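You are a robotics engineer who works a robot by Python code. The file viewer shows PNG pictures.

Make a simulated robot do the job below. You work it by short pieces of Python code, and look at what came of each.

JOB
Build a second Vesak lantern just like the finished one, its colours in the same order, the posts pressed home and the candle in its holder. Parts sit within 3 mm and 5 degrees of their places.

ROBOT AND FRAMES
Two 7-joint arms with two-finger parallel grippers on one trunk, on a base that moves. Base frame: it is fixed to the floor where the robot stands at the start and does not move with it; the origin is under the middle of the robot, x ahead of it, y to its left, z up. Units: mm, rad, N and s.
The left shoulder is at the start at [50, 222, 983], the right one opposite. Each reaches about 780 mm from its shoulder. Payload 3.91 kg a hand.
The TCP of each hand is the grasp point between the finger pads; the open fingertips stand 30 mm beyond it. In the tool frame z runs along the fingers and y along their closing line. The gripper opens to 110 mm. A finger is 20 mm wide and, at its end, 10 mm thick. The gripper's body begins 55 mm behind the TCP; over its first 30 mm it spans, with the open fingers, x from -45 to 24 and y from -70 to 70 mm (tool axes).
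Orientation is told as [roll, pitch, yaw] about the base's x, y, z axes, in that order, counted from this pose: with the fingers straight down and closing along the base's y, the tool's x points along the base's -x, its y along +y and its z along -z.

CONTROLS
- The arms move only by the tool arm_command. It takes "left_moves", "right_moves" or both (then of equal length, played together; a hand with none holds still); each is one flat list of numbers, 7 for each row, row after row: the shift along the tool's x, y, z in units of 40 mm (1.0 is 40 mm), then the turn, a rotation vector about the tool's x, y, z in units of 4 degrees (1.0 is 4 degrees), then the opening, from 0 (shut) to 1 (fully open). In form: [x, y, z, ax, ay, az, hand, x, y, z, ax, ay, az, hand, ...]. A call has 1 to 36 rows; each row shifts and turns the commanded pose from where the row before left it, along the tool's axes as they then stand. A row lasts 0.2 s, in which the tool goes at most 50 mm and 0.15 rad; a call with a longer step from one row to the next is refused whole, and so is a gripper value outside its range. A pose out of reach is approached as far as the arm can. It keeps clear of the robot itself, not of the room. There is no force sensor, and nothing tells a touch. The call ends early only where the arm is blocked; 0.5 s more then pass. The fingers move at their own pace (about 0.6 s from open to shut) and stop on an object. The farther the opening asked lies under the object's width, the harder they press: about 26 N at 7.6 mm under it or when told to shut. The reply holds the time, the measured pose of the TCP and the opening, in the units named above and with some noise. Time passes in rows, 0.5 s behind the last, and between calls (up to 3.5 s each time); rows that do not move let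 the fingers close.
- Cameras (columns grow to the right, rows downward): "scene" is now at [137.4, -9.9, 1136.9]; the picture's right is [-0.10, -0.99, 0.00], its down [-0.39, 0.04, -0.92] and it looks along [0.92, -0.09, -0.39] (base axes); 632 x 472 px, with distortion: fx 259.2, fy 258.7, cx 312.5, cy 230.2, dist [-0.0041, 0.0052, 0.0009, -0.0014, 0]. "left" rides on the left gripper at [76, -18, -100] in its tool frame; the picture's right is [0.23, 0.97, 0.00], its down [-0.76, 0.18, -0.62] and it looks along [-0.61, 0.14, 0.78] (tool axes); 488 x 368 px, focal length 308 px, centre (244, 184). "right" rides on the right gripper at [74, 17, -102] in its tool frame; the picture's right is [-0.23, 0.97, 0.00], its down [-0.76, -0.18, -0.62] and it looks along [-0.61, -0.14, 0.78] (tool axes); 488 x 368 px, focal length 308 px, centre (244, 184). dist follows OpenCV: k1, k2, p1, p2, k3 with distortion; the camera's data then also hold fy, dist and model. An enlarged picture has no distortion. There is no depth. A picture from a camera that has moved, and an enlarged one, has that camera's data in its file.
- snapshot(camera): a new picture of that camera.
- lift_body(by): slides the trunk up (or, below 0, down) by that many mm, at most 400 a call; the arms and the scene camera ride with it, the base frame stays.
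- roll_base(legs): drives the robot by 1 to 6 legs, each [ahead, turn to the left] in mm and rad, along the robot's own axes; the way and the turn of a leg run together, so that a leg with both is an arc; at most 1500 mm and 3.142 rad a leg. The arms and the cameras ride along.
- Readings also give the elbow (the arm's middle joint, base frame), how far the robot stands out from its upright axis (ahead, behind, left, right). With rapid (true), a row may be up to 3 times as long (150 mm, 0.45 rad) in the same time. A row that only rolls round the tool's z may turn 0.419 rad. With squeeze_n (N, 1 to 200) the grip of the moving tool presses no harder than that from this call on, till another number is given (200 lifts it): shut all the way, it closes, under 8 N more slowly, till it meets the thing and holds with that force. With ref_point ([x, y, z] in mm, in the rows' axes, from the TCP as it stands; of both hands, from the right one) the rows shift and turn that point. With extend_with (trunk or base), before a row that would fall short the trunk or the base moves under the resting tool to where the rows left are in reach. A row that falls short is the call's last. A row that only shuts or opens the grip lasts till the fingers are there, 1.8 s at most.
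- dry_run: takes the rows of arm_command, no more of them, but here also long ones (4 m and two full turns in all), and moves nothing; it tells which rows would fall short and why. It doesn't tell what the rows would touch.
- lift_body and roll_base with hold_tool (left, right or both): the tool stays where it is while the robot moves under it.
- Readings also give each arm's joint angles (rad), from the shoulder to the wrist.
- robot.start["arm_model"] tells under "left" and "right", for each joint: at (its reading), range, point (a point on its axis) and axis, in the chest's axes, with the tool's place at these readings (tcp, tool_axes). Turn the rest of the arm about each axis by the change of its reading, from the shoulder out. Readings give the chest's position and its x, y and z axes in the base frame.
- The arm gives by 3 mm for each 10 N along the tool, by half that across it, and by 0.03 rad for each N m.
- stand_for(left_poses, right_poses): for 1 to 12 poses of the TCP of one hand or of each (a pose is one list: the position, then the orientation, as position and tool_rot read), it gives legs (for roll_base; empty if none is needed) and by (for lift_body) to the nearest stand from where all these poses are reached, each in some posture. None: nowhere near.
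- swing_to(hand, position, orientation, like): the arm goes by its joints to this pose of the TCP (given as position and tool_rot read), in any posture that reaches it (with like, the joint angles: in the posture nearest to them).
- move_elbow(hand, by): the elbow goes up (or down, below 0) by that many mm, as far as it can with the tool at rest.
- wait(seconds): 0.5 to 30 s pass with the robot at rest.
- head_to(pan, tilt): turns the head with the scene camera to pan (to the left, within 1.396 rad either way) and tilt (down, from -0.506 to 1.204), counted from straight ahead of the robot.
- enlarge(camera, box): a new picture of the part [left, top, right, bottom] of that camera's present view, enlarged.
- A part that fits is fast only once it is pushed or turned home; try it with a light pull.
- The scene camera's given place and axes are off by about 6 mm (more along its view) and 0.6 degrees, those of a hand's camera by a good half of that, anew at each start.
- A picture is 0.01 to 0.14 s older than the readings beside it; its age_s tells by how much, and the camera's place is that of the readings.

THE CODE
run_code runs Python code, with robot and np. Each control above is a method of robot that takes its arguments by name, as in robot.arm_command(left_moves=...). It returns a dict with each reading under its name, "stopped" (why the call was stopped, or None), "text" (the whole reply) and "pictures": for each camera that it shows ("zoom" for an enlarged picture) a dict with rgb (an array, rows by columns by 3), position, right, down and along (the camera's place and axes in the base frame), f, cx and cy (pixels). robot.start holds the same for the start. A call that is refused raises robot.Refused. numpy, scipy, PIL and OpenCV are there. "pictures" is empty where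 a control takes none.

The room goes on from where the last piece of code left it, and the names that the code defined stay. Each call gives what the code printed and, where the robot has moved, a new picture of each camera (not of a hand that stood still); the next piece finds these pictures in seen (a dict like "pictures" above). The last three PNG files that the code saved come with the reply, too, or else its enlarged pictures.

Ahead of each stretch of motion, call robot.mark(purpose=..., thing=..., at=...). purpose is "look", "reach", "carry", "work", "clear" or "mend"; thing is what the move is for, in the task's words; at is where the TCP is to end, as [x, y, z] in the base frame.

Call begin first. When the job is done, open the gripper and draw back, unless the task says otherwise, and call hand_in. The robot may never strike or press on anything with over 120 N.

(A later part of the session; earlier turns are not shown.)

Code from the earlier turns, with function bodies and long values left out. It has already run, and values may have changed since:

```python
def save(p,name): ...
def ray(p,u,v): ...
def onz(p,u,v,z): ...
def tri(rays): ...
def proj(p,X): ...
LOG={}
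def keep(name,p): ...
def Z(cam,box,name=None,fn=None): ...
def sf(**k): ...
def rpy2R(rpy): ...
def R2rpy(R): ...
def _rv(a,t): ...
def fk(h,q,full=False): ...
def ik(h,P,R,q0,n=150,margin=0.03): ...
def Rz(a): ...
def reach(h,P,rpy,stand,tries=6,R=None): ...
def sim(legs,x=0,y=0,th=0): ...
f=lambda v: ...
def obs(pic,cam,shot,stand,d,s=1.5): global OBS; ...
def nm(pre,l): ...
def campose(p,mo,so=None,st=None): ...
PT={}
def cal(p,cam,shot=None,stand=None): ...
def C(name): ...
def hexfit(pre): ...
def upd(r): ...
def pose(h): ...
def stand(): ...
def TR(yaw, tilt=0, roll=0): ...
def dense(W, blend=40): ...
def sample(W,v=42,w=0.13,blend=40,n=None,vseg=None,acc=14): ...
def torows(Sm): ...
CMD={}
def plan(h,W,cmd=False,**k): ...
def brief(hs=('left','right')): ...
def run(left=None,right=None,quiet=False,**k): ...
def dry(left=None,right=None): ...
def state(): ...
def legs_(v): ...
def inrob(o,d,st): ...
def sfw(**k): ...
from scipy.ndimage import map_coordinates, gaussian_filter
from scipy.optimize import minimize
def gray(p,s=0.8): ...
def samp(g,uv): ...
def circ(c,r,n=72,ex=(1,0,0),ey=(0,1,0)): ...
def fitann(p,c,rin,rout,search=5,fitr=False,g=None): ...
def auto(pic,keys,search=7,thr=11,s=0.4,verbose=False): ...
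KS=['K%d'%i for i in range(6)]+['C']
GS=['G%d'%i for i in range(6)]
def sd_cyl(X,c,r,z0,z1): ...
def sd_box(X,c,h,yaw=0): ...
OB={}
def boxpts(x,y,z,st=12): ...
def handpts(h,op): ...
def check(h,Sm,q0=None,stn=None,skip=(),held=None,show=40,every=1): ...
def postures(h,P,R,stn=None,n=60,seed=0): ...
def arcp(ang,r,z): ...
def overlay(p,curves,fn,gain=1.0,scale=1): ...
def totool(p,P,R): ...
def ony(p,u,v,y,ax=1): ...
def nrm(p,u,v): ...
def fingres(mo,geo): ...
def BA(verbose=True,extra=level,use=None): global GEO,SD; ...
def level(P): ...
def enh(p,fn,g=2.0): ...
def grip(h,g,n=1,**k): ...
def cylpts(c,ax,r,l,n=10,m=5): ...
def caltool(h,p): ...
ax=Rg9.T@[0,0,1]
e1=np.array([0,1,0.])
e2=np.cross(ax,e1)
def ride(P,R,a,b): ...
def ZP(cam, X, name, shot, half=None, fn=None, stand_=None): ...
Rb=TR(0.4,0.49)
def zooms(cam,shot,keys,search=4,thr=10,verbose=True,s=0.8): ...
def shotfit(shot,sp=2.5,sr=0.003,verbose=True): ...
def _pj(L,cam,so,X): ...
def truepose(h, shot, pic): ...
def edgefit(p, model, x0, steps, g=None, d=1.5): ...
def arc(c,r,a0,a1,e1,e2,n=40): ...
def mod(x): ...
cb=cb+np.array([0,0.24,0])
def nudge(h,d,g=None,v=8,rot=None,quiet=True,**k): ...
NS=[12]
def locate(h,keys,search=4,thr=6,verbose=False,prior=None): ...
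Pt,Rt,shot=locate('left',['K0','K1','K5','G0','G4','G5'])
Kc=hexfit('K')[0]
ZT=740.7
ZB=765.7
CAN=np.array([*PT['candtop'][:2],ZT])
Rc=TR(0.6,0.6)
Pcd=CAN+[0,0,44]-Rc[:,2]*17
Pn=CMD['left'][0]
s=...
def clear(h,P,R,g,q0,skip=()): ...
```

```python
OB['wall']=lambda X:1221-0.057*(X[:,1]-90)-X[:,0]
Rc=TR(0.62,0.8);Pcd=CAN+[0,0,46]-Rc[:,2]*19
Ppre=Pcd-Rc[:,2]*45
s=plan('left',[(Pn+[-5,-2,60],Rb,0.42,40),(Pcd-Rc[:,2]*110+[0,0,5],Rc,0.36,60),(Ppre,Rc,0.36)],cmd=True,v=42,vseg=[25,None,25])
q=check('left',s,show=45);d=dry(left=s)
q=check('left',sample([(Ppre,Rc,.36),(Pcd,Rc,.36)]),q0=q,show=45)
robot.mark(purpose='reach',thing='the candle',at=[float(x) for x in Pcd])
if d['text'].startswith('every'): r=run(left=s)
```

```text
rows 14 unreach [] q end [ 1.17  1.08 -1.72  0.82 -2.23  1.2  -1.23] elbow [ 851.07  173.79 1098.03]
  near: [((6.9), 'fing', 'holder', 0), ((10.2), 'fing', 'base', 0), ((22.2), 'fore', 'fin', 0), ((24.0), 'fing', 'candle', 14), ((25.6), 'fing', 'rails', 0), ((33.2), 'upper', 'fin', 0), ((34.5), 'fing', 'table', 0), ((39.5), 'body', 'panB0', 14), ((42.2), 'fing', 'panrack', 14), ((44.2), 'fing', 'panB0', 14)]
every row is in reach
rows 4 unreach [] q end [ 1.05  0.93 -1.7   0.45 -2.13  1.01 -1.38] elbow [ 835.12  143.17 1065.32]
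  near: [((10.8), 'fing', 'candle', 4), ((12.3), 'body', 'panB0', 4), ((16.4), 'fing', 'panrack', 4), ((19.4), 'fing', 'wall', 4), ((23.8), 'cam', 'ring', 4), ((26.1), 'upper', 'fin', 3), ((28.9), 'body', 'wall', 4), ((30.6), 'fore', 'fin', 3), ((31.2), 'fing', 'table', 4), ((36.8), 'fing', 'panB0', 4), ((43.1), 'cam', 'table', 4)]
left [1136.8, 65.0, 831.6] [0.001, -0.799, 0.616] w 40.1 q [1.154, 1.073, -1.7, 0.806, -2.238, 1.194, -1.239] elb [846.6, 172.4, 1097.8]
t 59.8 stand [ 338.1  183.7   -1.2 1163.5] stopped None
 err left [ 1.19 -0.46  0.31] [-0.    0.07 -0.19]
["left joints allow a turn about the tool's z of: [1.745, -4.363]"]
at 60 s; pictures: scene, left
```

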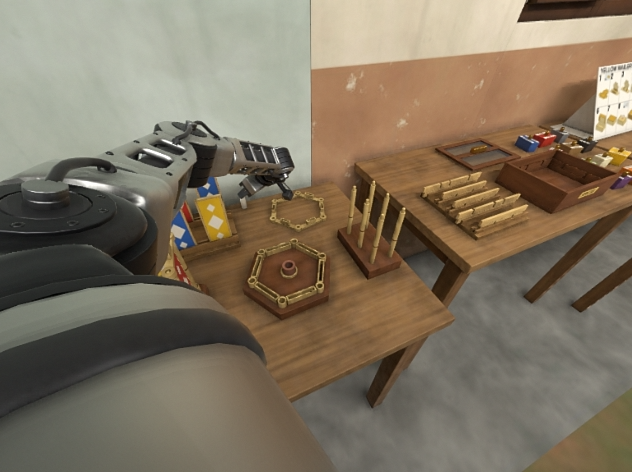

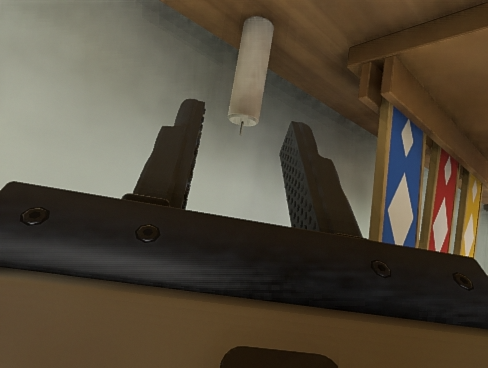

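```python
ZP('left',np.vstack([circ(CAN,14),circ(CAN+[0,0,65],14)]),'l15_cand','l15');ZP('scene',np.vstack([circ(Kc,105)]),'s15_base','s15');ZP('scene',circ(PT['C'],30),'s15_cup','s15')
ZP('scene',np.vstack([circ(CAN,60),circ(CAN+[-60,0,180],100)]),'s15_hand','s15',fn='z3.png')
def sil(p,c0,c1,r,n=30):
    a=(c1-c0)/np.linalg.norm(c1-c0);v=p['position']-c0;v=v-a*(v@a);dd=np.linalg.norm(v);v/=dd;w=np.cross(a,v);co=r/dd;si=np.sqrt(1-co*co)
    t=np.linspace(0.03,0.97,n)[:,None]
    return [c0+(c1-c0)*t+r*(co*v+sg*si*w) for sg in (1,-1)],v,w
p=C('l15_cand')
def mod(x):
    c0=CAN+[x[0],x[1],0];c1=c0+[0,0,x[3]];L,v,w=sil(p,c0,c1,x[2]);return L+[arc(c0,x[2],0,np.pi,w,v,15),arc(c1,x[2],0,2*np.pi,w,v,30)]
x,sc_=edgefit(p,mod,[0,0,9,56],[2,2,.4,1.5]);print(x,sc_);overlay(p,mod(x),'z1.png',gain=1.3,scale=2);xc=x
auto('s15_base',KS[:6],search=3,verbose=True)
p=C('s15_cup');c,sc_,rr=fitann(p,[*Kc[:2],ZB+26],9.6,15.9,search=2,fitr=True);print(c,sc_,rr)
overlay(p,[circ(c,rr[0]),circ(c,rr[1])],'z2.png',gain=1.3)
```

```text
[ 0.6   0.71  8.99 57.97] 7.274430027808317
s15_base K0 [-0.13  0.3   0.  ] 13.3
s15_base K1 [-0.17  0.28  0.  ] 13.1
s15_base K2 [-0.07  0.28  0.  ] 13.3
s15_base K3 [0.06 0.27 0.  ] 13.9
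s15_base K4 [0.13 0.26 0.  ] 14.0
s15_base K5 [0.01 0.3  0.  ] 13.0
[833.42  30.17 791.7 ] 9.486610440430887 [ 9.72 15.77]
at 60 s; pictures: z3.png, z1.png, z2.png
```

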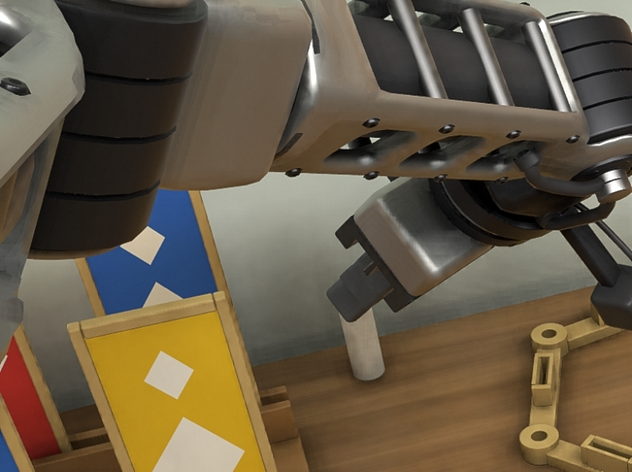

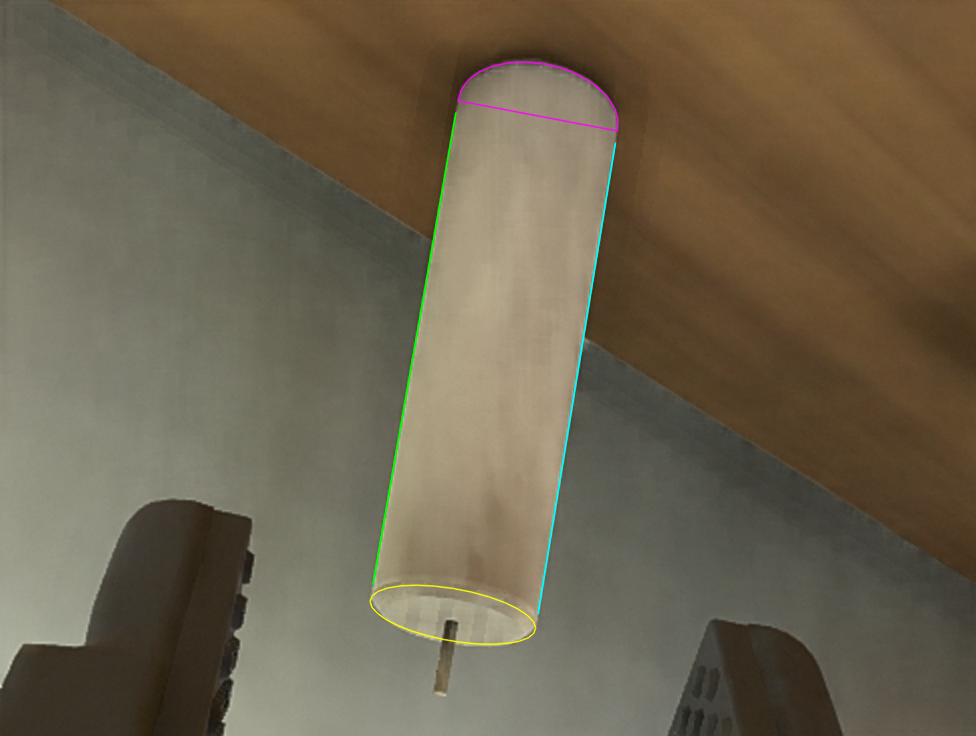

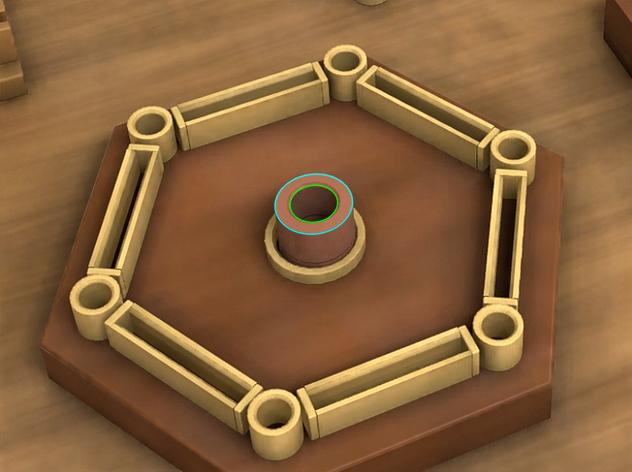

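```python
CUP=np.array([833.45,29.95,ZB+26])
CAN=CAN+[0.6,0.7,0];Pcd=CAN+[0,0,46]-Rc[:,2]*19
P_,R_=truepose('left','l15','l15_cand');print(P_,CMD['left'][0])
nudge('left',Pcd-P_,g=0.27,v=20)
brief(['left'])
ZP('left',np.vstack([circ(CAN,14),circ(CAN+[0,0,65],14)]),'l16_cand','l16');p=C('l16_cand')
x,sc_=edgefit(p,lambda x:mod(np.r_[x,9,58]),[0,0],[1.5,1.5]);P_,R_=truepose('left','l16','l16_cand');off=(CAN+[x[0],x[1],46]-P_)@R_;print(x,off)
if abs(off[1])<2.5 and abs(off[0])<4:
    grip('left',0.0)
    ZP('left',np.vstack([circ(CAN,14),circ(CAN+[0,0,65],14)]),'l17_cand','l17',fn='z1.png')
```

```text
[1136.94   65.72  831.49] [1135.61   65.46  831.29]
left [1161.6, 84.7, 800.7] [0.001, -0.8, 0.616] w 29.7 q [1.045, 0.93, -1.67, 0.447, -2.145, 1.018, -1.384] elb [831.5, 143.7, 1067.5]
t 61.2 stand [ 338.1  183.6   -1.2 1163.5] stopped None
[-1.8  -2.01] [ 0.03  0.36 16.98]
left width 16.3 stopped None
at 62 s; pictures: scene, left, z1.png
```

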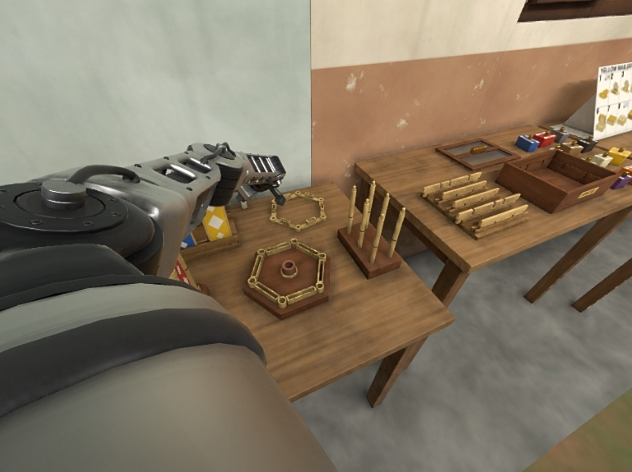

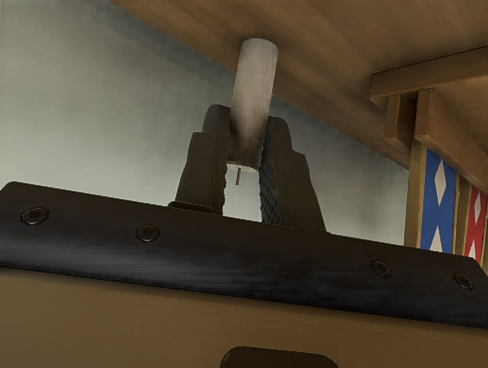

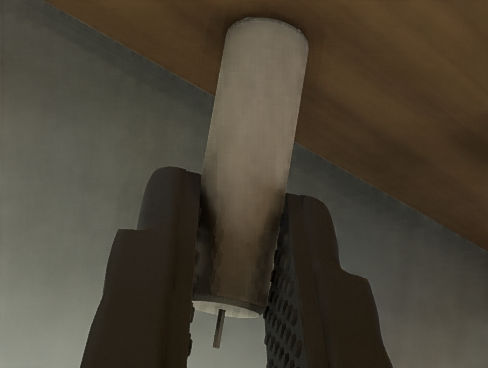

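```python
p=C('l17_cand');P_,R_=truepose('left','l17','l17_cand')
def modb(x):
    c0=CAN+[x[0],x[1],0];c1=c0+[0,0,22];L,v,w=sil(p,c0,c1,9);return L+[arc(c0,9,0,np.pi,w,v,15)]
x,sc_=edgefit(p,modb,[-1.5,-1.5],[1.5,1.5]);cbc=(CAN+[x[0],x[1],0]-P_)@R_;axc=R_.T@[0,0,1];print(x,cbc,axc)
del OB['candle']
heldc=cylpts(cbc,axc,9,62)
Rb2=TR(0.9,0.8);Pb2=CUP+[0,0,9]-Rb2@cbc
Pn=CMD['left'][0]
s=plan('left',[(Pn+[-12,-9,30],Rc,0,20),(Pn+[-85,-55,80],Rc,0,60),(Pb2+[10,0,35],Rb2,0,30),(Pb2,Rb2,0)],cmd=True,v=40,vseg=[20,None,None,18])
q=check('left',s,held=heldc,show=40);d=dry(left=s)
robot.mark(purpose='carry',thing='the candle',at=[float(x) for x in Pb2-[0,0,29]])
```

```text
[-0.63 -1.89] [32.51 -0.28 49.74] [-0.72  0.   -0.7 ]
rows 14 unreach [] q end [ 1.26  1.02 -1.77  1.82 -1.99  1.96 -0.17] elbow [ 849.4   153.57 1107.88]
  near: [((1.1), 'held', 'table', 0), ((8.7), 'held', 'holder', 14), ((11.8), 'body', 'panB0', 0), ((23.6), 'cam', 'ring', 0), ((25.0), 'upper', 'fin', 0), ((28.2), 'cam', 'post4', 11), ((29.2), 'fore', 'fin', 1), ((29.6), 'body', 'wall', 0), ((30.7), 'fing', 'wall', 0), ((31.0), 'fing', 'table', 0), ((33.4), 'fing', 'panrack', 0), ((34.5), 'cam', 'post2', 9)]
every row is in reach
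at 62 s; pictures: scene
```

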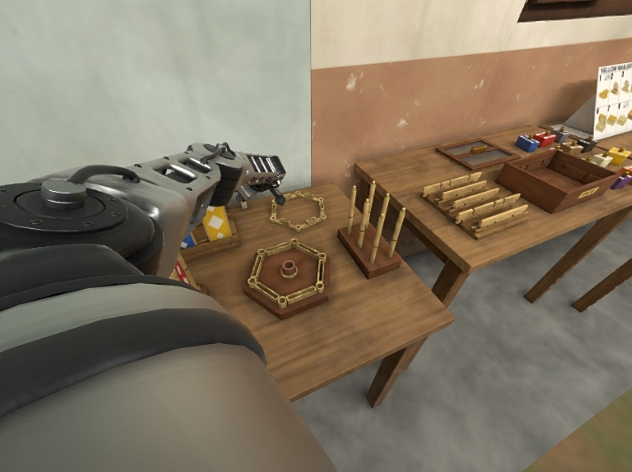

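```python
Rb2=TR(0.75,0.8);Pb2=CUP+[0,0,7]-Rb2@cbc
s=plan('left',[(Pn+[-12,-9,30],Rc,0,20),(Pn+[-85,-55,80],Rc,0,60),(Pb2+[10,0,35],Rb2,0,30),(Pb2,Rb2,0)],cmd=True,v=40,vseg=[20,None,None,18])
q=check('left',s,held=heldc,show=40)
r=run(left=s)
Pt,Rt,shot=locate('left',['K0','K1','K5','K2','G0','G4','G5'])
box=np.vstack([circ(CUP-[0,0,10],22),circ(CUP+[0,0,45],14)])
ZP('left',box,shot+'_c',shot);ZP('scene',box,'s18_c','s18')
cbw=Pt+Rt@cbc;print(cbw,Rt@axc)
cur_=[circ(cbw,9),circ(cbw+58*Rt@axc,9),circ(CUP,9.7),circ(CUP,15.8)]
overlay(C(shot+'_c'),cur_,'z1.png',gain=1.4,scale=2);overlay(C('s18_c'),cur_,'z2.png',gain=1.1,scale=1.5)
```

```text
rows 14 unreach [] q end [ 1.22  1.04 -1.74  1.9  -2.11  1.97 -0.26] elbow [ 850.07  161.86 1102.72]
  near: [((1.1), 'held', 'table', 0), ((6.7), 'held', 'holder', 14), ((11.8), 'body', 'panB0', 0), ((23.6), 'cam', 'ring', 0), ((25.0), 'upper', 'fin', 0), ((29.2), 'fore', 'fin', 1), ((29.6), 'body', 'wall', 0), ((30.7), 'fing', 'wall', 0), ((31.0), 'fing', 'table', 0), ((33.4), 'fing', 'panrack', 0), ((33.7), 'held', 'base', 14), ((36.6), 'fing', 'holder', 14)]
left [823.7, 21.5, 858.0] [-0.004, -0.801, 0.75] w 16.3 q [1.353, 1.026, -1.911, 1.892, -2.051, 1.897, -0.223] elb [851.4, 152.5, 1123.1]
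t 64.9 stand [ 337.2  183.5   -1.2 1165.4] stopped None
 err left [-0.03  0.22  1.33] [-0.08 -0.15 -0.16]
["left joints allow a turn about the tool's z of: [2.793, -3.316]"]
l15 n 4 offset [-1.04  0.84 -1.76] mrad [ 0.54 -2.54 -0.33] sd [0.22 0.23 0.29] rms 0.59
['K0', 'K1', 'K5', 'G5'] true [825.05  20.74 856.45] [-0.   -0.8   0.75] read [823.7  21.5 858. ]
[835.    29.45 798.52] [-0. -0.  1.]
at 65 s; pictures: scene, left, z1.png, z2.png
```

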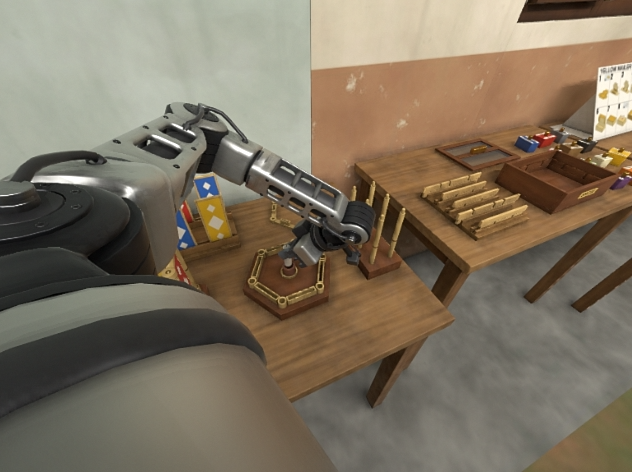

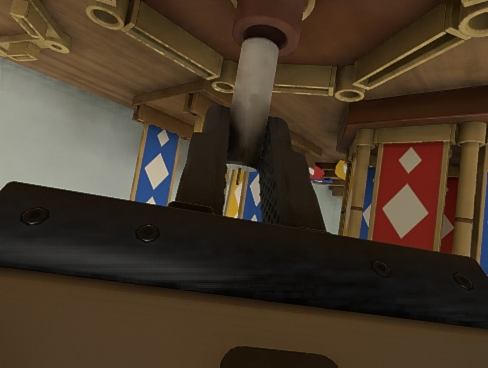

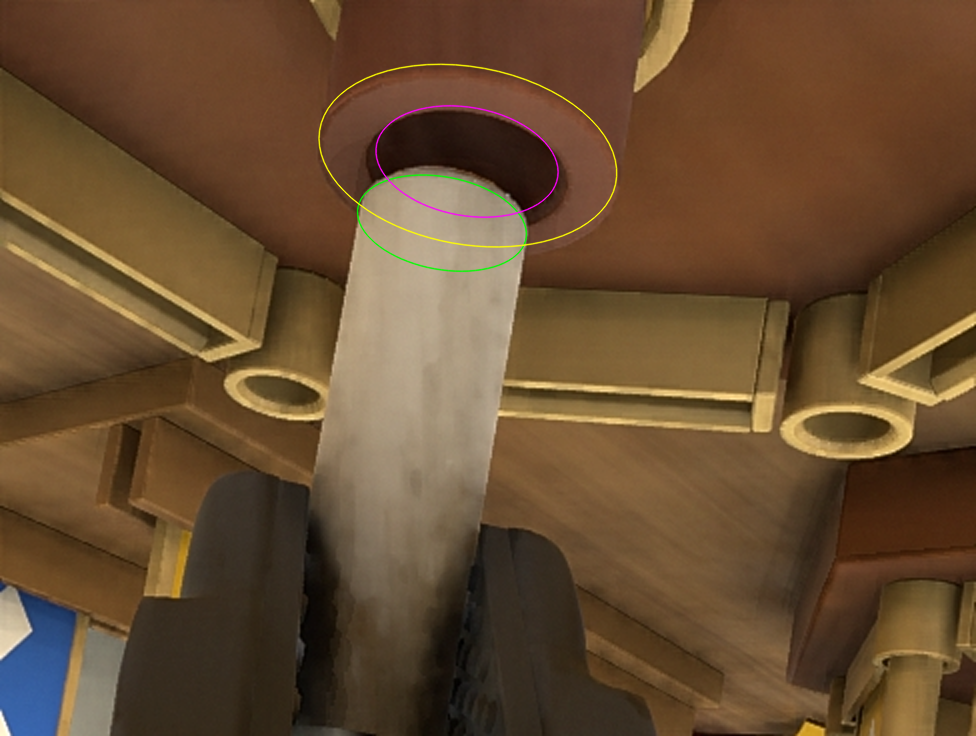

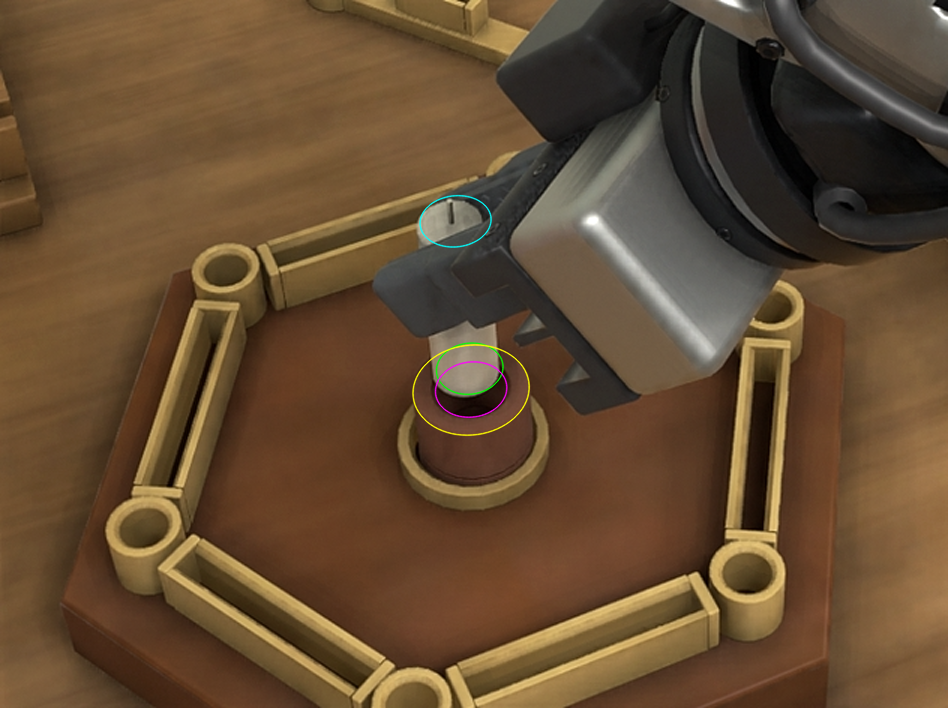

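```python
NS[0]=30
def multifit(pm,x0,steps,d=1.5,tries=6):
    ims=[[gaussian_filter(p['rgb'][...,i].astype(float),1.0) for i in range(3)] for p,m in pm]
    def sc(x):
        tot=0
        for (p,m),im in zip(pm,ims):
            t_=0;n=0
            for X in m(p,x):
                uv=proj(p,X);t=np.gradient(uv,axis=0);nn=np.c_[-t[:,1],t[:,0]];nn/=np.linalg.norm(nn,axis=1)[:,None]+1e-9
                e=np.sqrt(sum((samp(c,uv+d*nn)-samp(c,uv-d*nn))**2 for c in im));t_+=np.sqrt(e).sum();n+=len(e)
            tot+=t_/n
        return -tot/len(pm)
    best=None;rng=np.random.default_rng(0);x0=np.array(x0,float);steps=np.array(steps,float)
    for k in range(tries):
        xs=x0+(rng.uniform(-1,1,len(x0))*steps if k else 0)
        r=minimize(sc,xs,method='Nelder-Mead',options=dict(xatol=.01,fatol=1e-4,initial_simplex=np.vstack([xs,xs+np.diag(steps)*.5])))
        if best is None or r.fun<best.fun: best=r
    return best.x,-best.fun
pl,ps=C(shot+'_c'),C('s18_c')
def mc(p,x):
    c0=cbw+x[:3];L,v,w=sil(p,c0,c0+[0,0,16],9);return L+[arc(c0,9,0,np.pi,w,v,40)]
x,sc_=multifit([(pl,mc),(ps,mc)],[0,0,0],[1.5,1.5,1.5]);print(cbw+x,sc_)
def mh(p,x):
    c0=CUP+x[:3];L,v,w=sil(p,c0-[0,0,14],c0,15.9);return L+[arc(c0,15.9,0,np.pi,w,v,30),arc(c0,9.9,0,np.pi,w,v,30)]
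y,sc_=multifit([(pl,mh),(ps,mh)],[0,0,0],[1,1,1]);print(CUP+y,sc_)
overlay(pl,mc(pl,x)+mh(pl,y),'z1.png',gain=1.4,scale=2);overlay(ps,mc(ps,x)+mh(ps,y),'z2.png',gain=1.1,scale=1.5)
dxy=(CUP+y)-(cbw+x);print(dxy)
```

```text
[835.57  30.39 797.21] 10.10653268930409
[833.29  30.01 792.19] 5.017831365094448
[-2.28 -0.38 -5.02]
at 65 s; pictures: z1.png, z2.png
```

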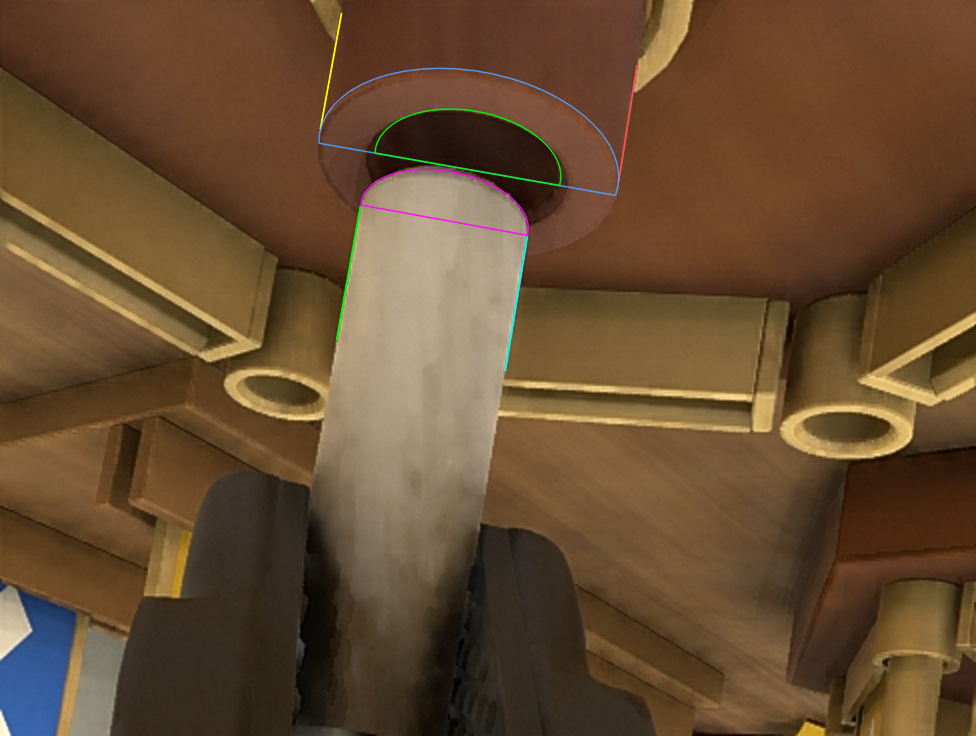

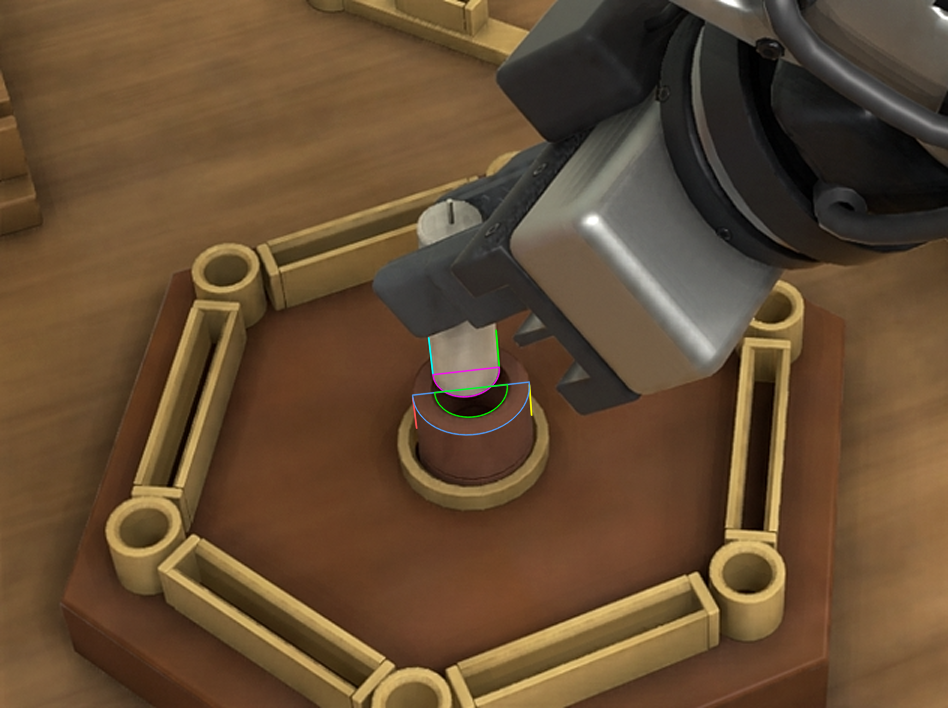

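```python
CUP=CUP+y;cbc=(cbw+x-Pt)@Rt
nudge('left',[-2.3,-0.4,-3.2],v=4)
Pt,Rt,shot=locate('left',['K0','K1','K5','K2','G0','G4','G5'])
ZP('left',box,shot+'_c',shot);ZP('scene',box,'s19_c','s19');cbw=Pt+Rt@cbc
pl,ps=C(shot+'_c'),C('s19_c')
x,sc_=multifit([(pl,mc),(ps,mc)],[0,0,0],[.7,.7,.7]);print(cbw,cbw+x,sc_,CUP-(cbw+x))
overlay(pl,mc(pl,x)+mh(pl,y*0),'z1.png',gain=1.4,scale=1.5);overlay(ps,mc(ps,x)+mh(ps,y*0),'z2.png',gain=1.1,scale=1.5)
```

```text
l31 n 4 offset [-0.16  0.42  0.16] mrad [-1.34 -0.88 -0.04] sd [0.21 0.24 0.3 ] rms 1.31
['K0', 'K1', 'K5', 'G5'] true [821.92  20.65 853.59] [-0.   -0.8   0.75] read [823.6  21.5 853.7]
[832.36  30.14 794.31] [832.61  30.36 794.19] 10.206401469955633 [ 0.68 -0.34 -2.  ]
at 66 s; pictures: scene, left, z1.png, z2.png
```

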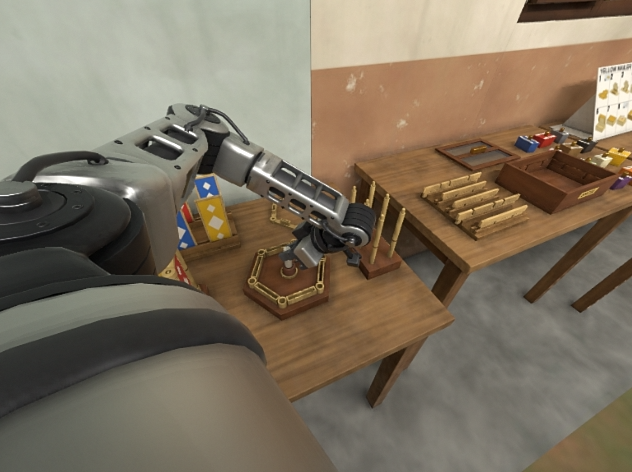

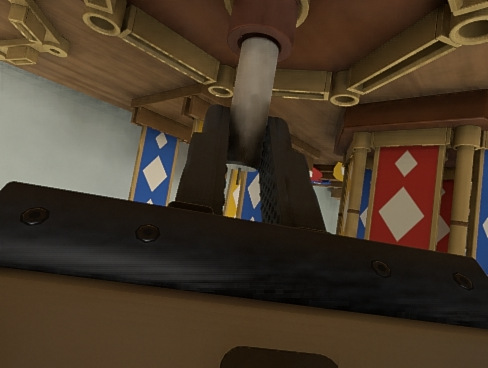

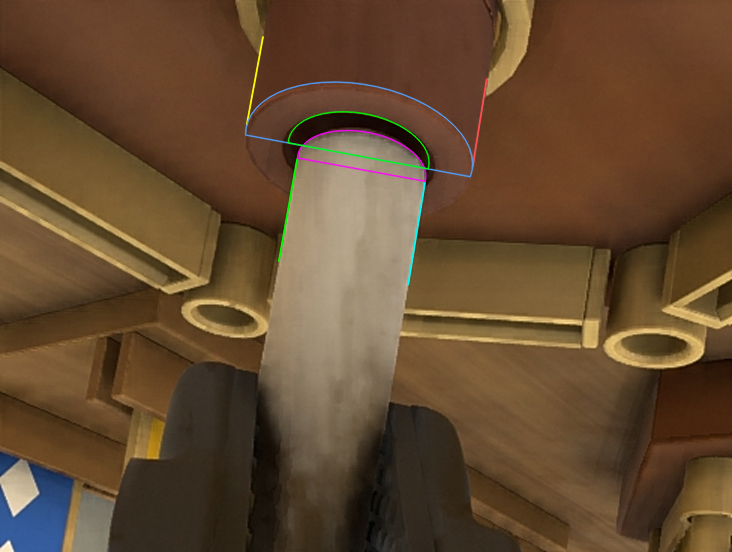

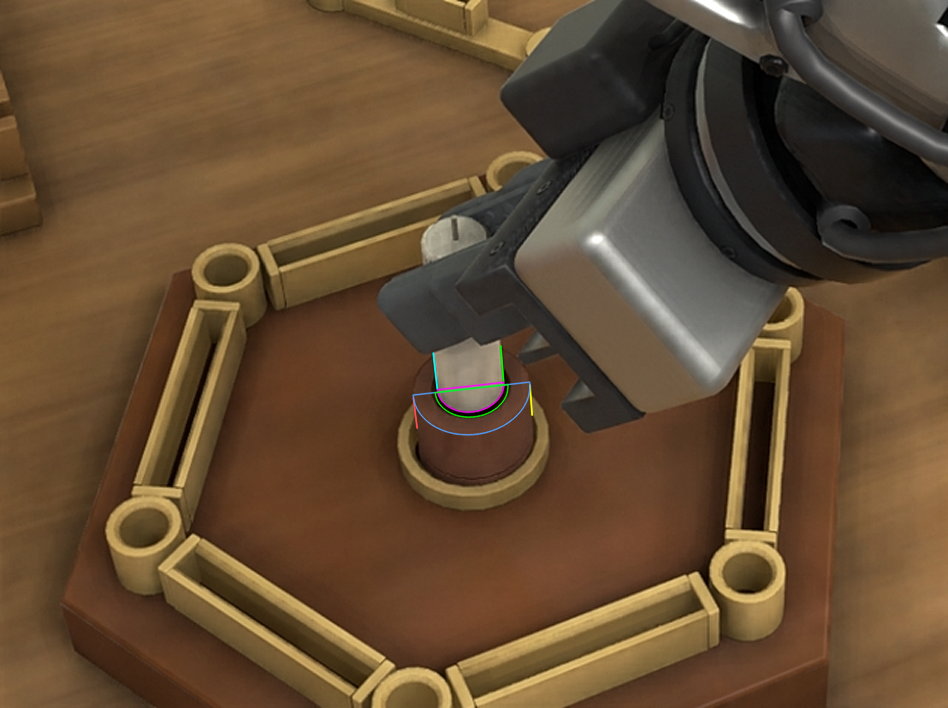

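```python
P0c=CMD['left'][0]
run(left=plan('left',[(P0c+[0.5,-0.3,-3],Rb2,0,2),(P0c+[0.4,-0.3,-23.2],Rb2,0)],cmd=True,v=6))
Pt,Rt,shot=locate('left',['K0','K1','K5','K2','G0','G4','G5'])
box=np.vstack([circ(CUP-[0,0,25],24),circ(CUP+[0,0,45],14)])
ZP('left',box,shot+'_c',shot);ZP('scene',box,'s20_c','s20');cbw=Pt+Rt@cbc;print(cbw)
cur_=[circ(cbw+58*Rt@axc,9),circ(CUP,15.9),circ(PT['C'],20.9)]
overlay(C(shot+'_c'),cur_,'z1.png',gain=1.4,scale=1.5);overlay(C('s20_c'),cur_,'z2.png',gain=1.1,scale=1.5)
```

```text
left [821.3, 18.7, 833.9] [-0.008, -0.808, 0.754] w 16.3 q [1.299, 0.984, -1.923, 1.84, -2.075, 1.855, -0.201] elb [842.7, 144.5, 1110.0]
t 66.8 stand [ 337.8  183.1   -1.2 1165.4] stopped None
 err left [-0.53 -1.88  3.63] [ 0.08 -0.55 -0.1 ]
["left joints allow a turn about the tool's z of: [2.793, -3.316]"]
l32 n 3 offset [-0.55 -0.5  -0.42] mrad [-1.35  0.37  0.76] sd [0.21 0.22 0.28] rms 0.09
['K1', 'K5', 'G5'] true [822.15  19.65 832.88] [-0.01 -0.81  0.75] read [821.3  18.7 833.9]
[832.92  29.34 773.69]
at 67 s; pictures: scene, left, z1.png, z2.png
```

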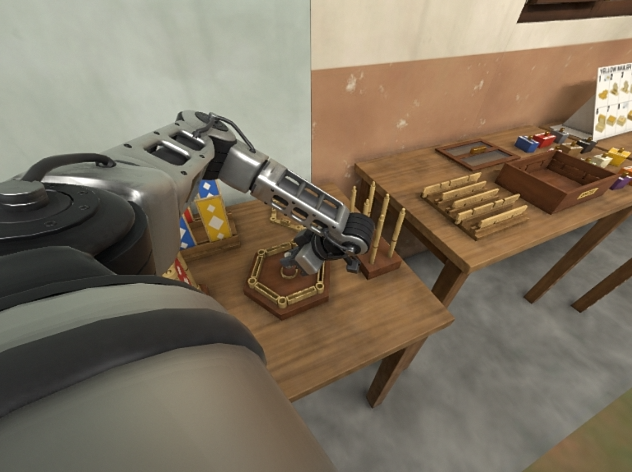

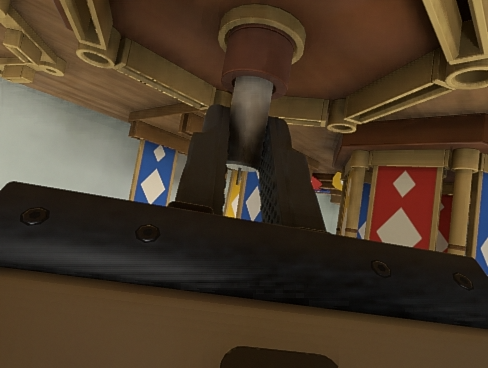

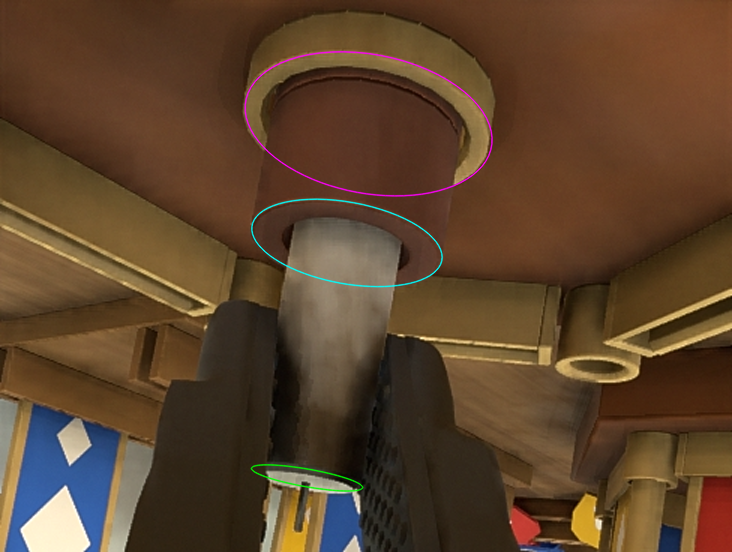

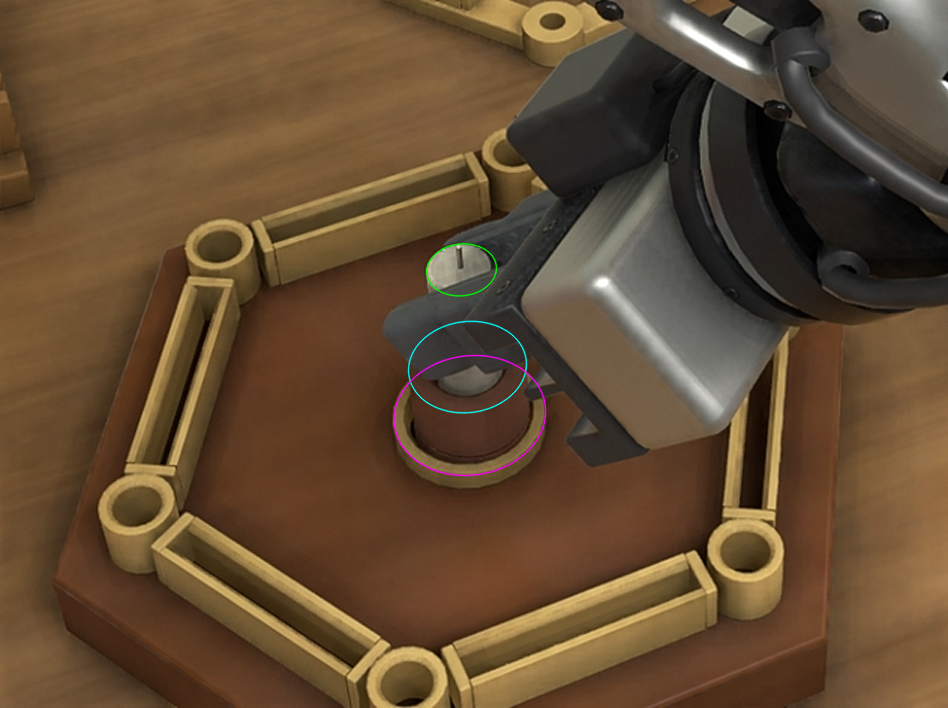

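```python
robot.mark(purpose='clear',thing='the candle',at=[float(x) for x in CMD['left'][0]+[0,0,60]])
grip('left',0.33)
OB['candle']=lambda X:sd_cyl(X,Kc,10,765,840)
p=C('s11_post')
for i in range(6):
    t=PT['P%d'%i]
    def mp(p,x):
        c1=t+[x[0],x[1],0];c1[2]=x[4];c0=np.array([t[0]+x[2],t[1]+x[3],790]);L,v,w=sil(p,c0,c1,x[5]);return L+[arc(c1,x[5],0,np.pi,w,v,12)]
    if i in (0,2,4,5):
        x,sc_=multifit([(p,lambda p,x:mp(p,np.r_[x[0]*np.array([.6,.8]),x[1]*np.array([.6,.8]),x[2:]]))],[0,0,918,6],[1,1,1.5,.3]);print(i,t,x,sc_)
Rp=TR(0.9)
Pp=np.array([*PT['P0'][:2],917.]);Pn=CMD['left'][0]
s=plan('left',[(Pn+[-4,-4,70],Rb2,0.33,40),([860,-70,1000],TR(0.85,0.25),0.33,60),(Pp+[0,0,62],Rp,0.33)],cmd=True,v=42,w=0.14,vseg=[25,None,None])
q=check('left',s,show=40);d=dry(left=s)
```

```text
left width 36.4 stopped None
0 [ 905.96 -168.27  929.21] [ -0.08   0.26 920.13   6.  ] 7.325937584572927
2 [ 845.83 -171.37  929.22] [  0.01  -0.03 918.22   5.93] 7.2225806358745075
4 [ 785.96 -174.79  929.21] [  0.09   0.13 918.35   6.  ] 8.598847316478457
5 [ 789.21 -230.9   929.23] [  0.13   0.24 918.06   6.01] 9.415086960141084
rows 12 unreach [] q end [ 1.56  0.92 -1.54  1.14 -1.59  1.59 -0.82] elbow [ 843.51  113.56 1163.58]
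  near: [((7.5), 'fing', 'candle', 0), ((10.3), 'fing', 'holder', 0), ((22.0), 'fing', 'post0', 11), ((33.2), 'fing', 'rails', 0), ((33.9), 'fing', 'post1', 12), ((34.5), 'fing', 'post2', 12), ((37.2), 'fing', 'base', 0), ((37.6), 'cam', 'post4', 5)]
every row is in reach
at 67 s; pictures: scene, left
```

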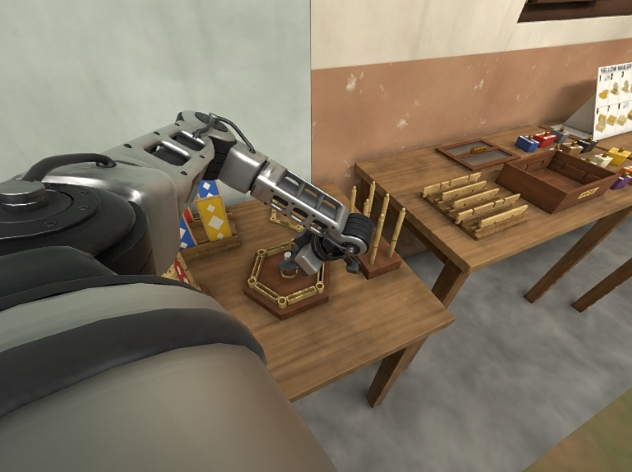

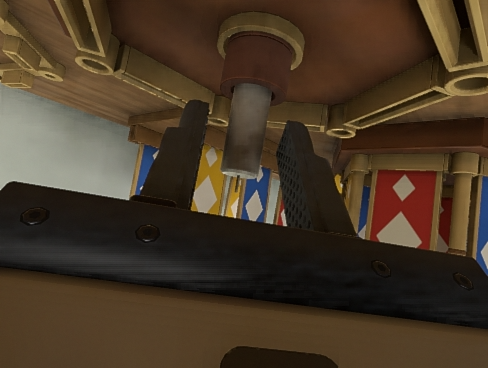

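```python
s=plan('left',[(Pn+[-4,-4,70],Rb2,0.33,40),([860,-70,1000],TR(0.85,0.25),0.33,60),(Pp+[0,0,75],Rp,0.33,25),(Pp,Rp,0.3)],cmd=True,v=42,w=0.14,vseg=[25,None,None,25])
q=check('left',s,show=30)
robot.mark(purpose='reach',thing='the first post',at=[float(x) for x in Pp])
r=run(left=s)
P,R=pose('left')
ZP('left',np.vstack([circ(PT['P0'],22),circ(PT['P0']-[0,0,165],14)]),'l33_p','l33');ZP('scene',np.vstack([circ(PT['P0'],30),circ(PT['P0']-[0,0,165],14)]),'s33_p','s33')
p=C('l33_p');t=PT['P0'];cur_=[circ([t[0],t[1],918.2],6),circ([t[0],t[1],770],6),t[None]]
overlay(p,cur_,'z1.png',scale=2,gain=1.2);overlay(C('s33_p'),cur_,'z2.png',scale=1.5)
```

```text
rows 14 unreach [] q end [ 1.45  0.9  -1.56  1.11 -1.6   1.46 -0.83] elbow [ 841.53  111.19 1140.27]
  near: [((7.5), 'fing', 'candle', 0), ((9.5), 'fing', 'post0', 14), ((10.3), 'fing', 'holder', 0), ((23.6), 'fing', 'post2', 13), ((24.2), 'fing', 'post1', 14)]
left [906.0, -169.0, 918.1] [0.001, -0.003, 0.894] w 33.0 q [1.543, 0.895, -1.714, 1.108, -1.515, 1.417, -0.834] elb [841.9, 108.0, 1150.1]
t 70.8 stand [ 338.3  183.8   -1.2 1159. ] stopped None
 err left [ 0.04 -0.73  1.1 ] [ 0.17 -0.06 -0.34]
["left joints allow a turn about the tool's z of: [2.094, -3.84]"]
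at 71 s; pictures: scene, left, z1.png, z2.png
```

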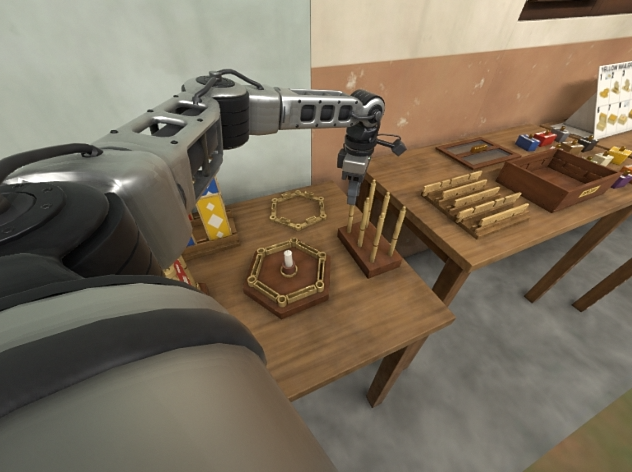

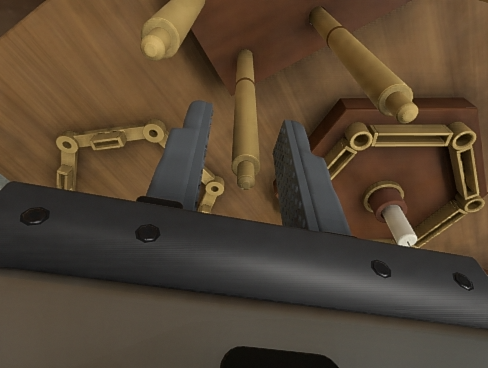

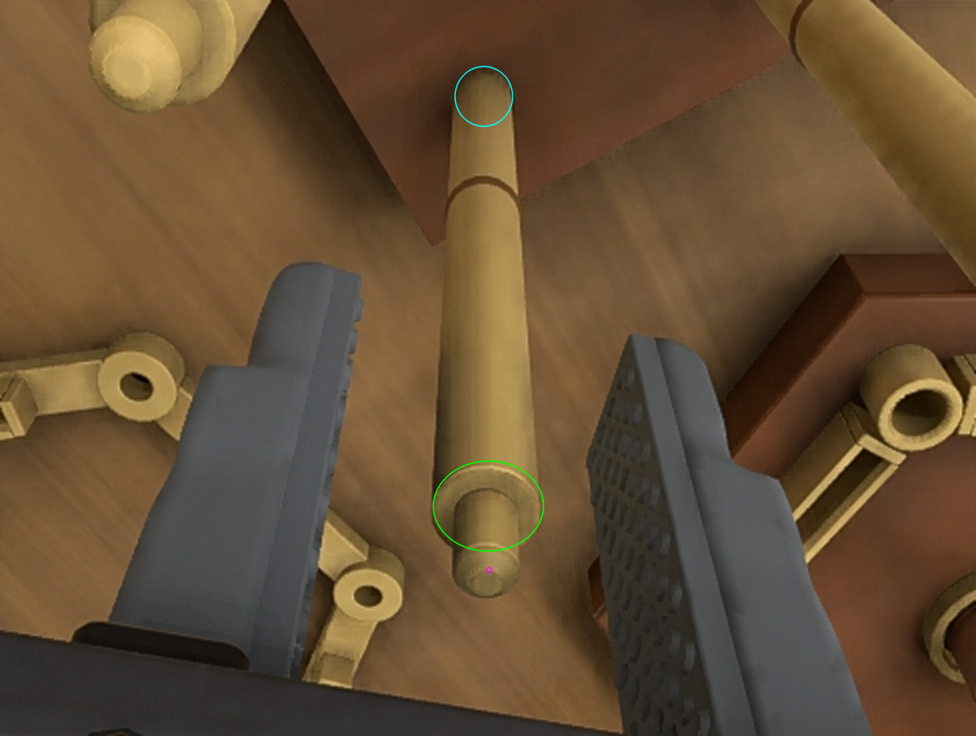

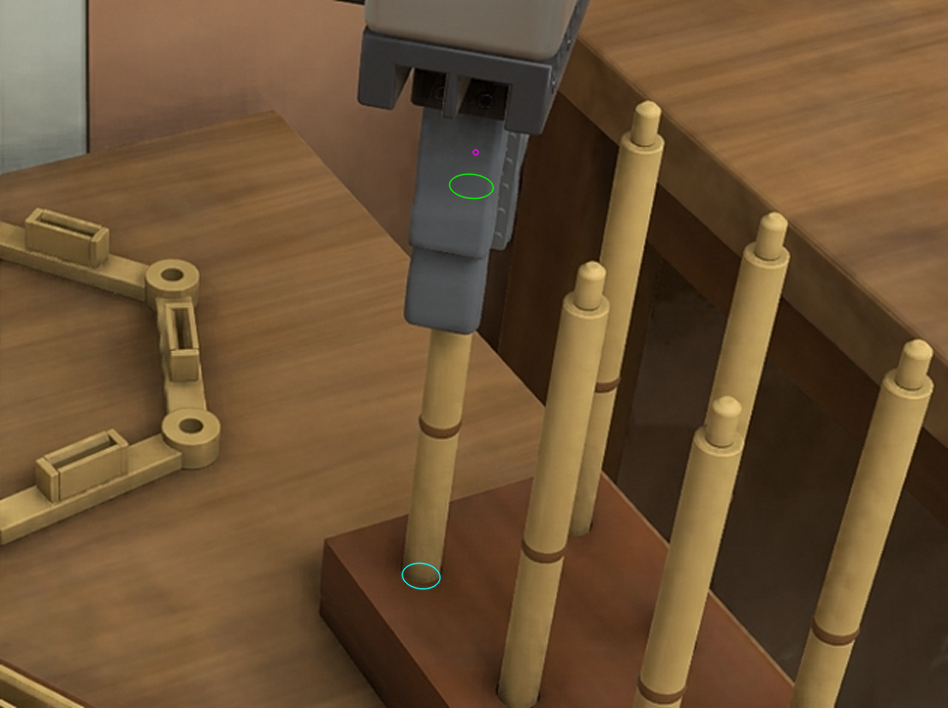

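```python
grip('left',0.0)
del OB['post0']
LP=169.5
heldp=cylpts([0,0,-12],[0,0,1],6,LP+12,8,14)
Pn=CMD['left'][0];Pk=np.array([*PT['K0'][:2],782.5+11+LP])
s=plan('left',[(Pn+[0,0,62],Rp,0,18),(Pk+[0,0,14],Rp,0,12),(Pk,Rp,0)],cmd=True,v=40,vseg=[18,None,12])
q=check('left',s,held=heldp,show=30)
robot.mark(purpose='carry',thing='the first post',at=[float(Pk[0]),float(Pk[1]),935.])
r=run(left=s)
Pt,Rt,shot=locate('left',KS[:6]+GS)
box=np.vstack([circ(PT['K0']-[0,0,16],16),circ(PT['K0']+[0,0,40],12)])
ZP('left',box,shot+'_c',shot,fn='z1.png');ZP('scene',box,'s'+shot[1:]+'_c','s'+shot[1:],fn='z2.png')
```

```text
left width 10.9 stopped None
rows 13 unreach [] q end [ 1.71  1.77 -1.71  1.91 -1.6   1.58 -0.89] elbow [ 825.62  359.55 1150.73]
  near: [((6.8), 'held', 'table', 0), ((12.0), 'held', 'rails', 13), ((28.5), 'held', 'base', 13), ((29.8), 'fing', 'post1', 1)]
left [909.5, 82.6, 963.4] [0.001, -0.003, 0.894] w 10.9 q [1.628, 1.761, -1.648, 1.906, -1.59, 1.56, -0.899] elb [828.6, 359.3, 1158.0]
t 74.5 stand [ 337.7  183.    -1.2 1161.6] stopped None
 err left [ 0.54 -0.54  0.4 ] [ 0.17 -0.06 -0.34]
["left joints allow a turn about the tool's z of: [2.094, -3.84]"]
l33 n 3 offset [-1.87  0.34  0.21] mrad [0.19 0.02 0.24] sd [0.69 0.81 0.4 ] rms 0.22
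['K0', 'K5', 'G5'] true [909.11  81.94 963.12] [ 0.  -0.   0.9] read [909.5  82.6 963.4]
at 74 s; pictures: scene, left, z1.png, z2.png
```

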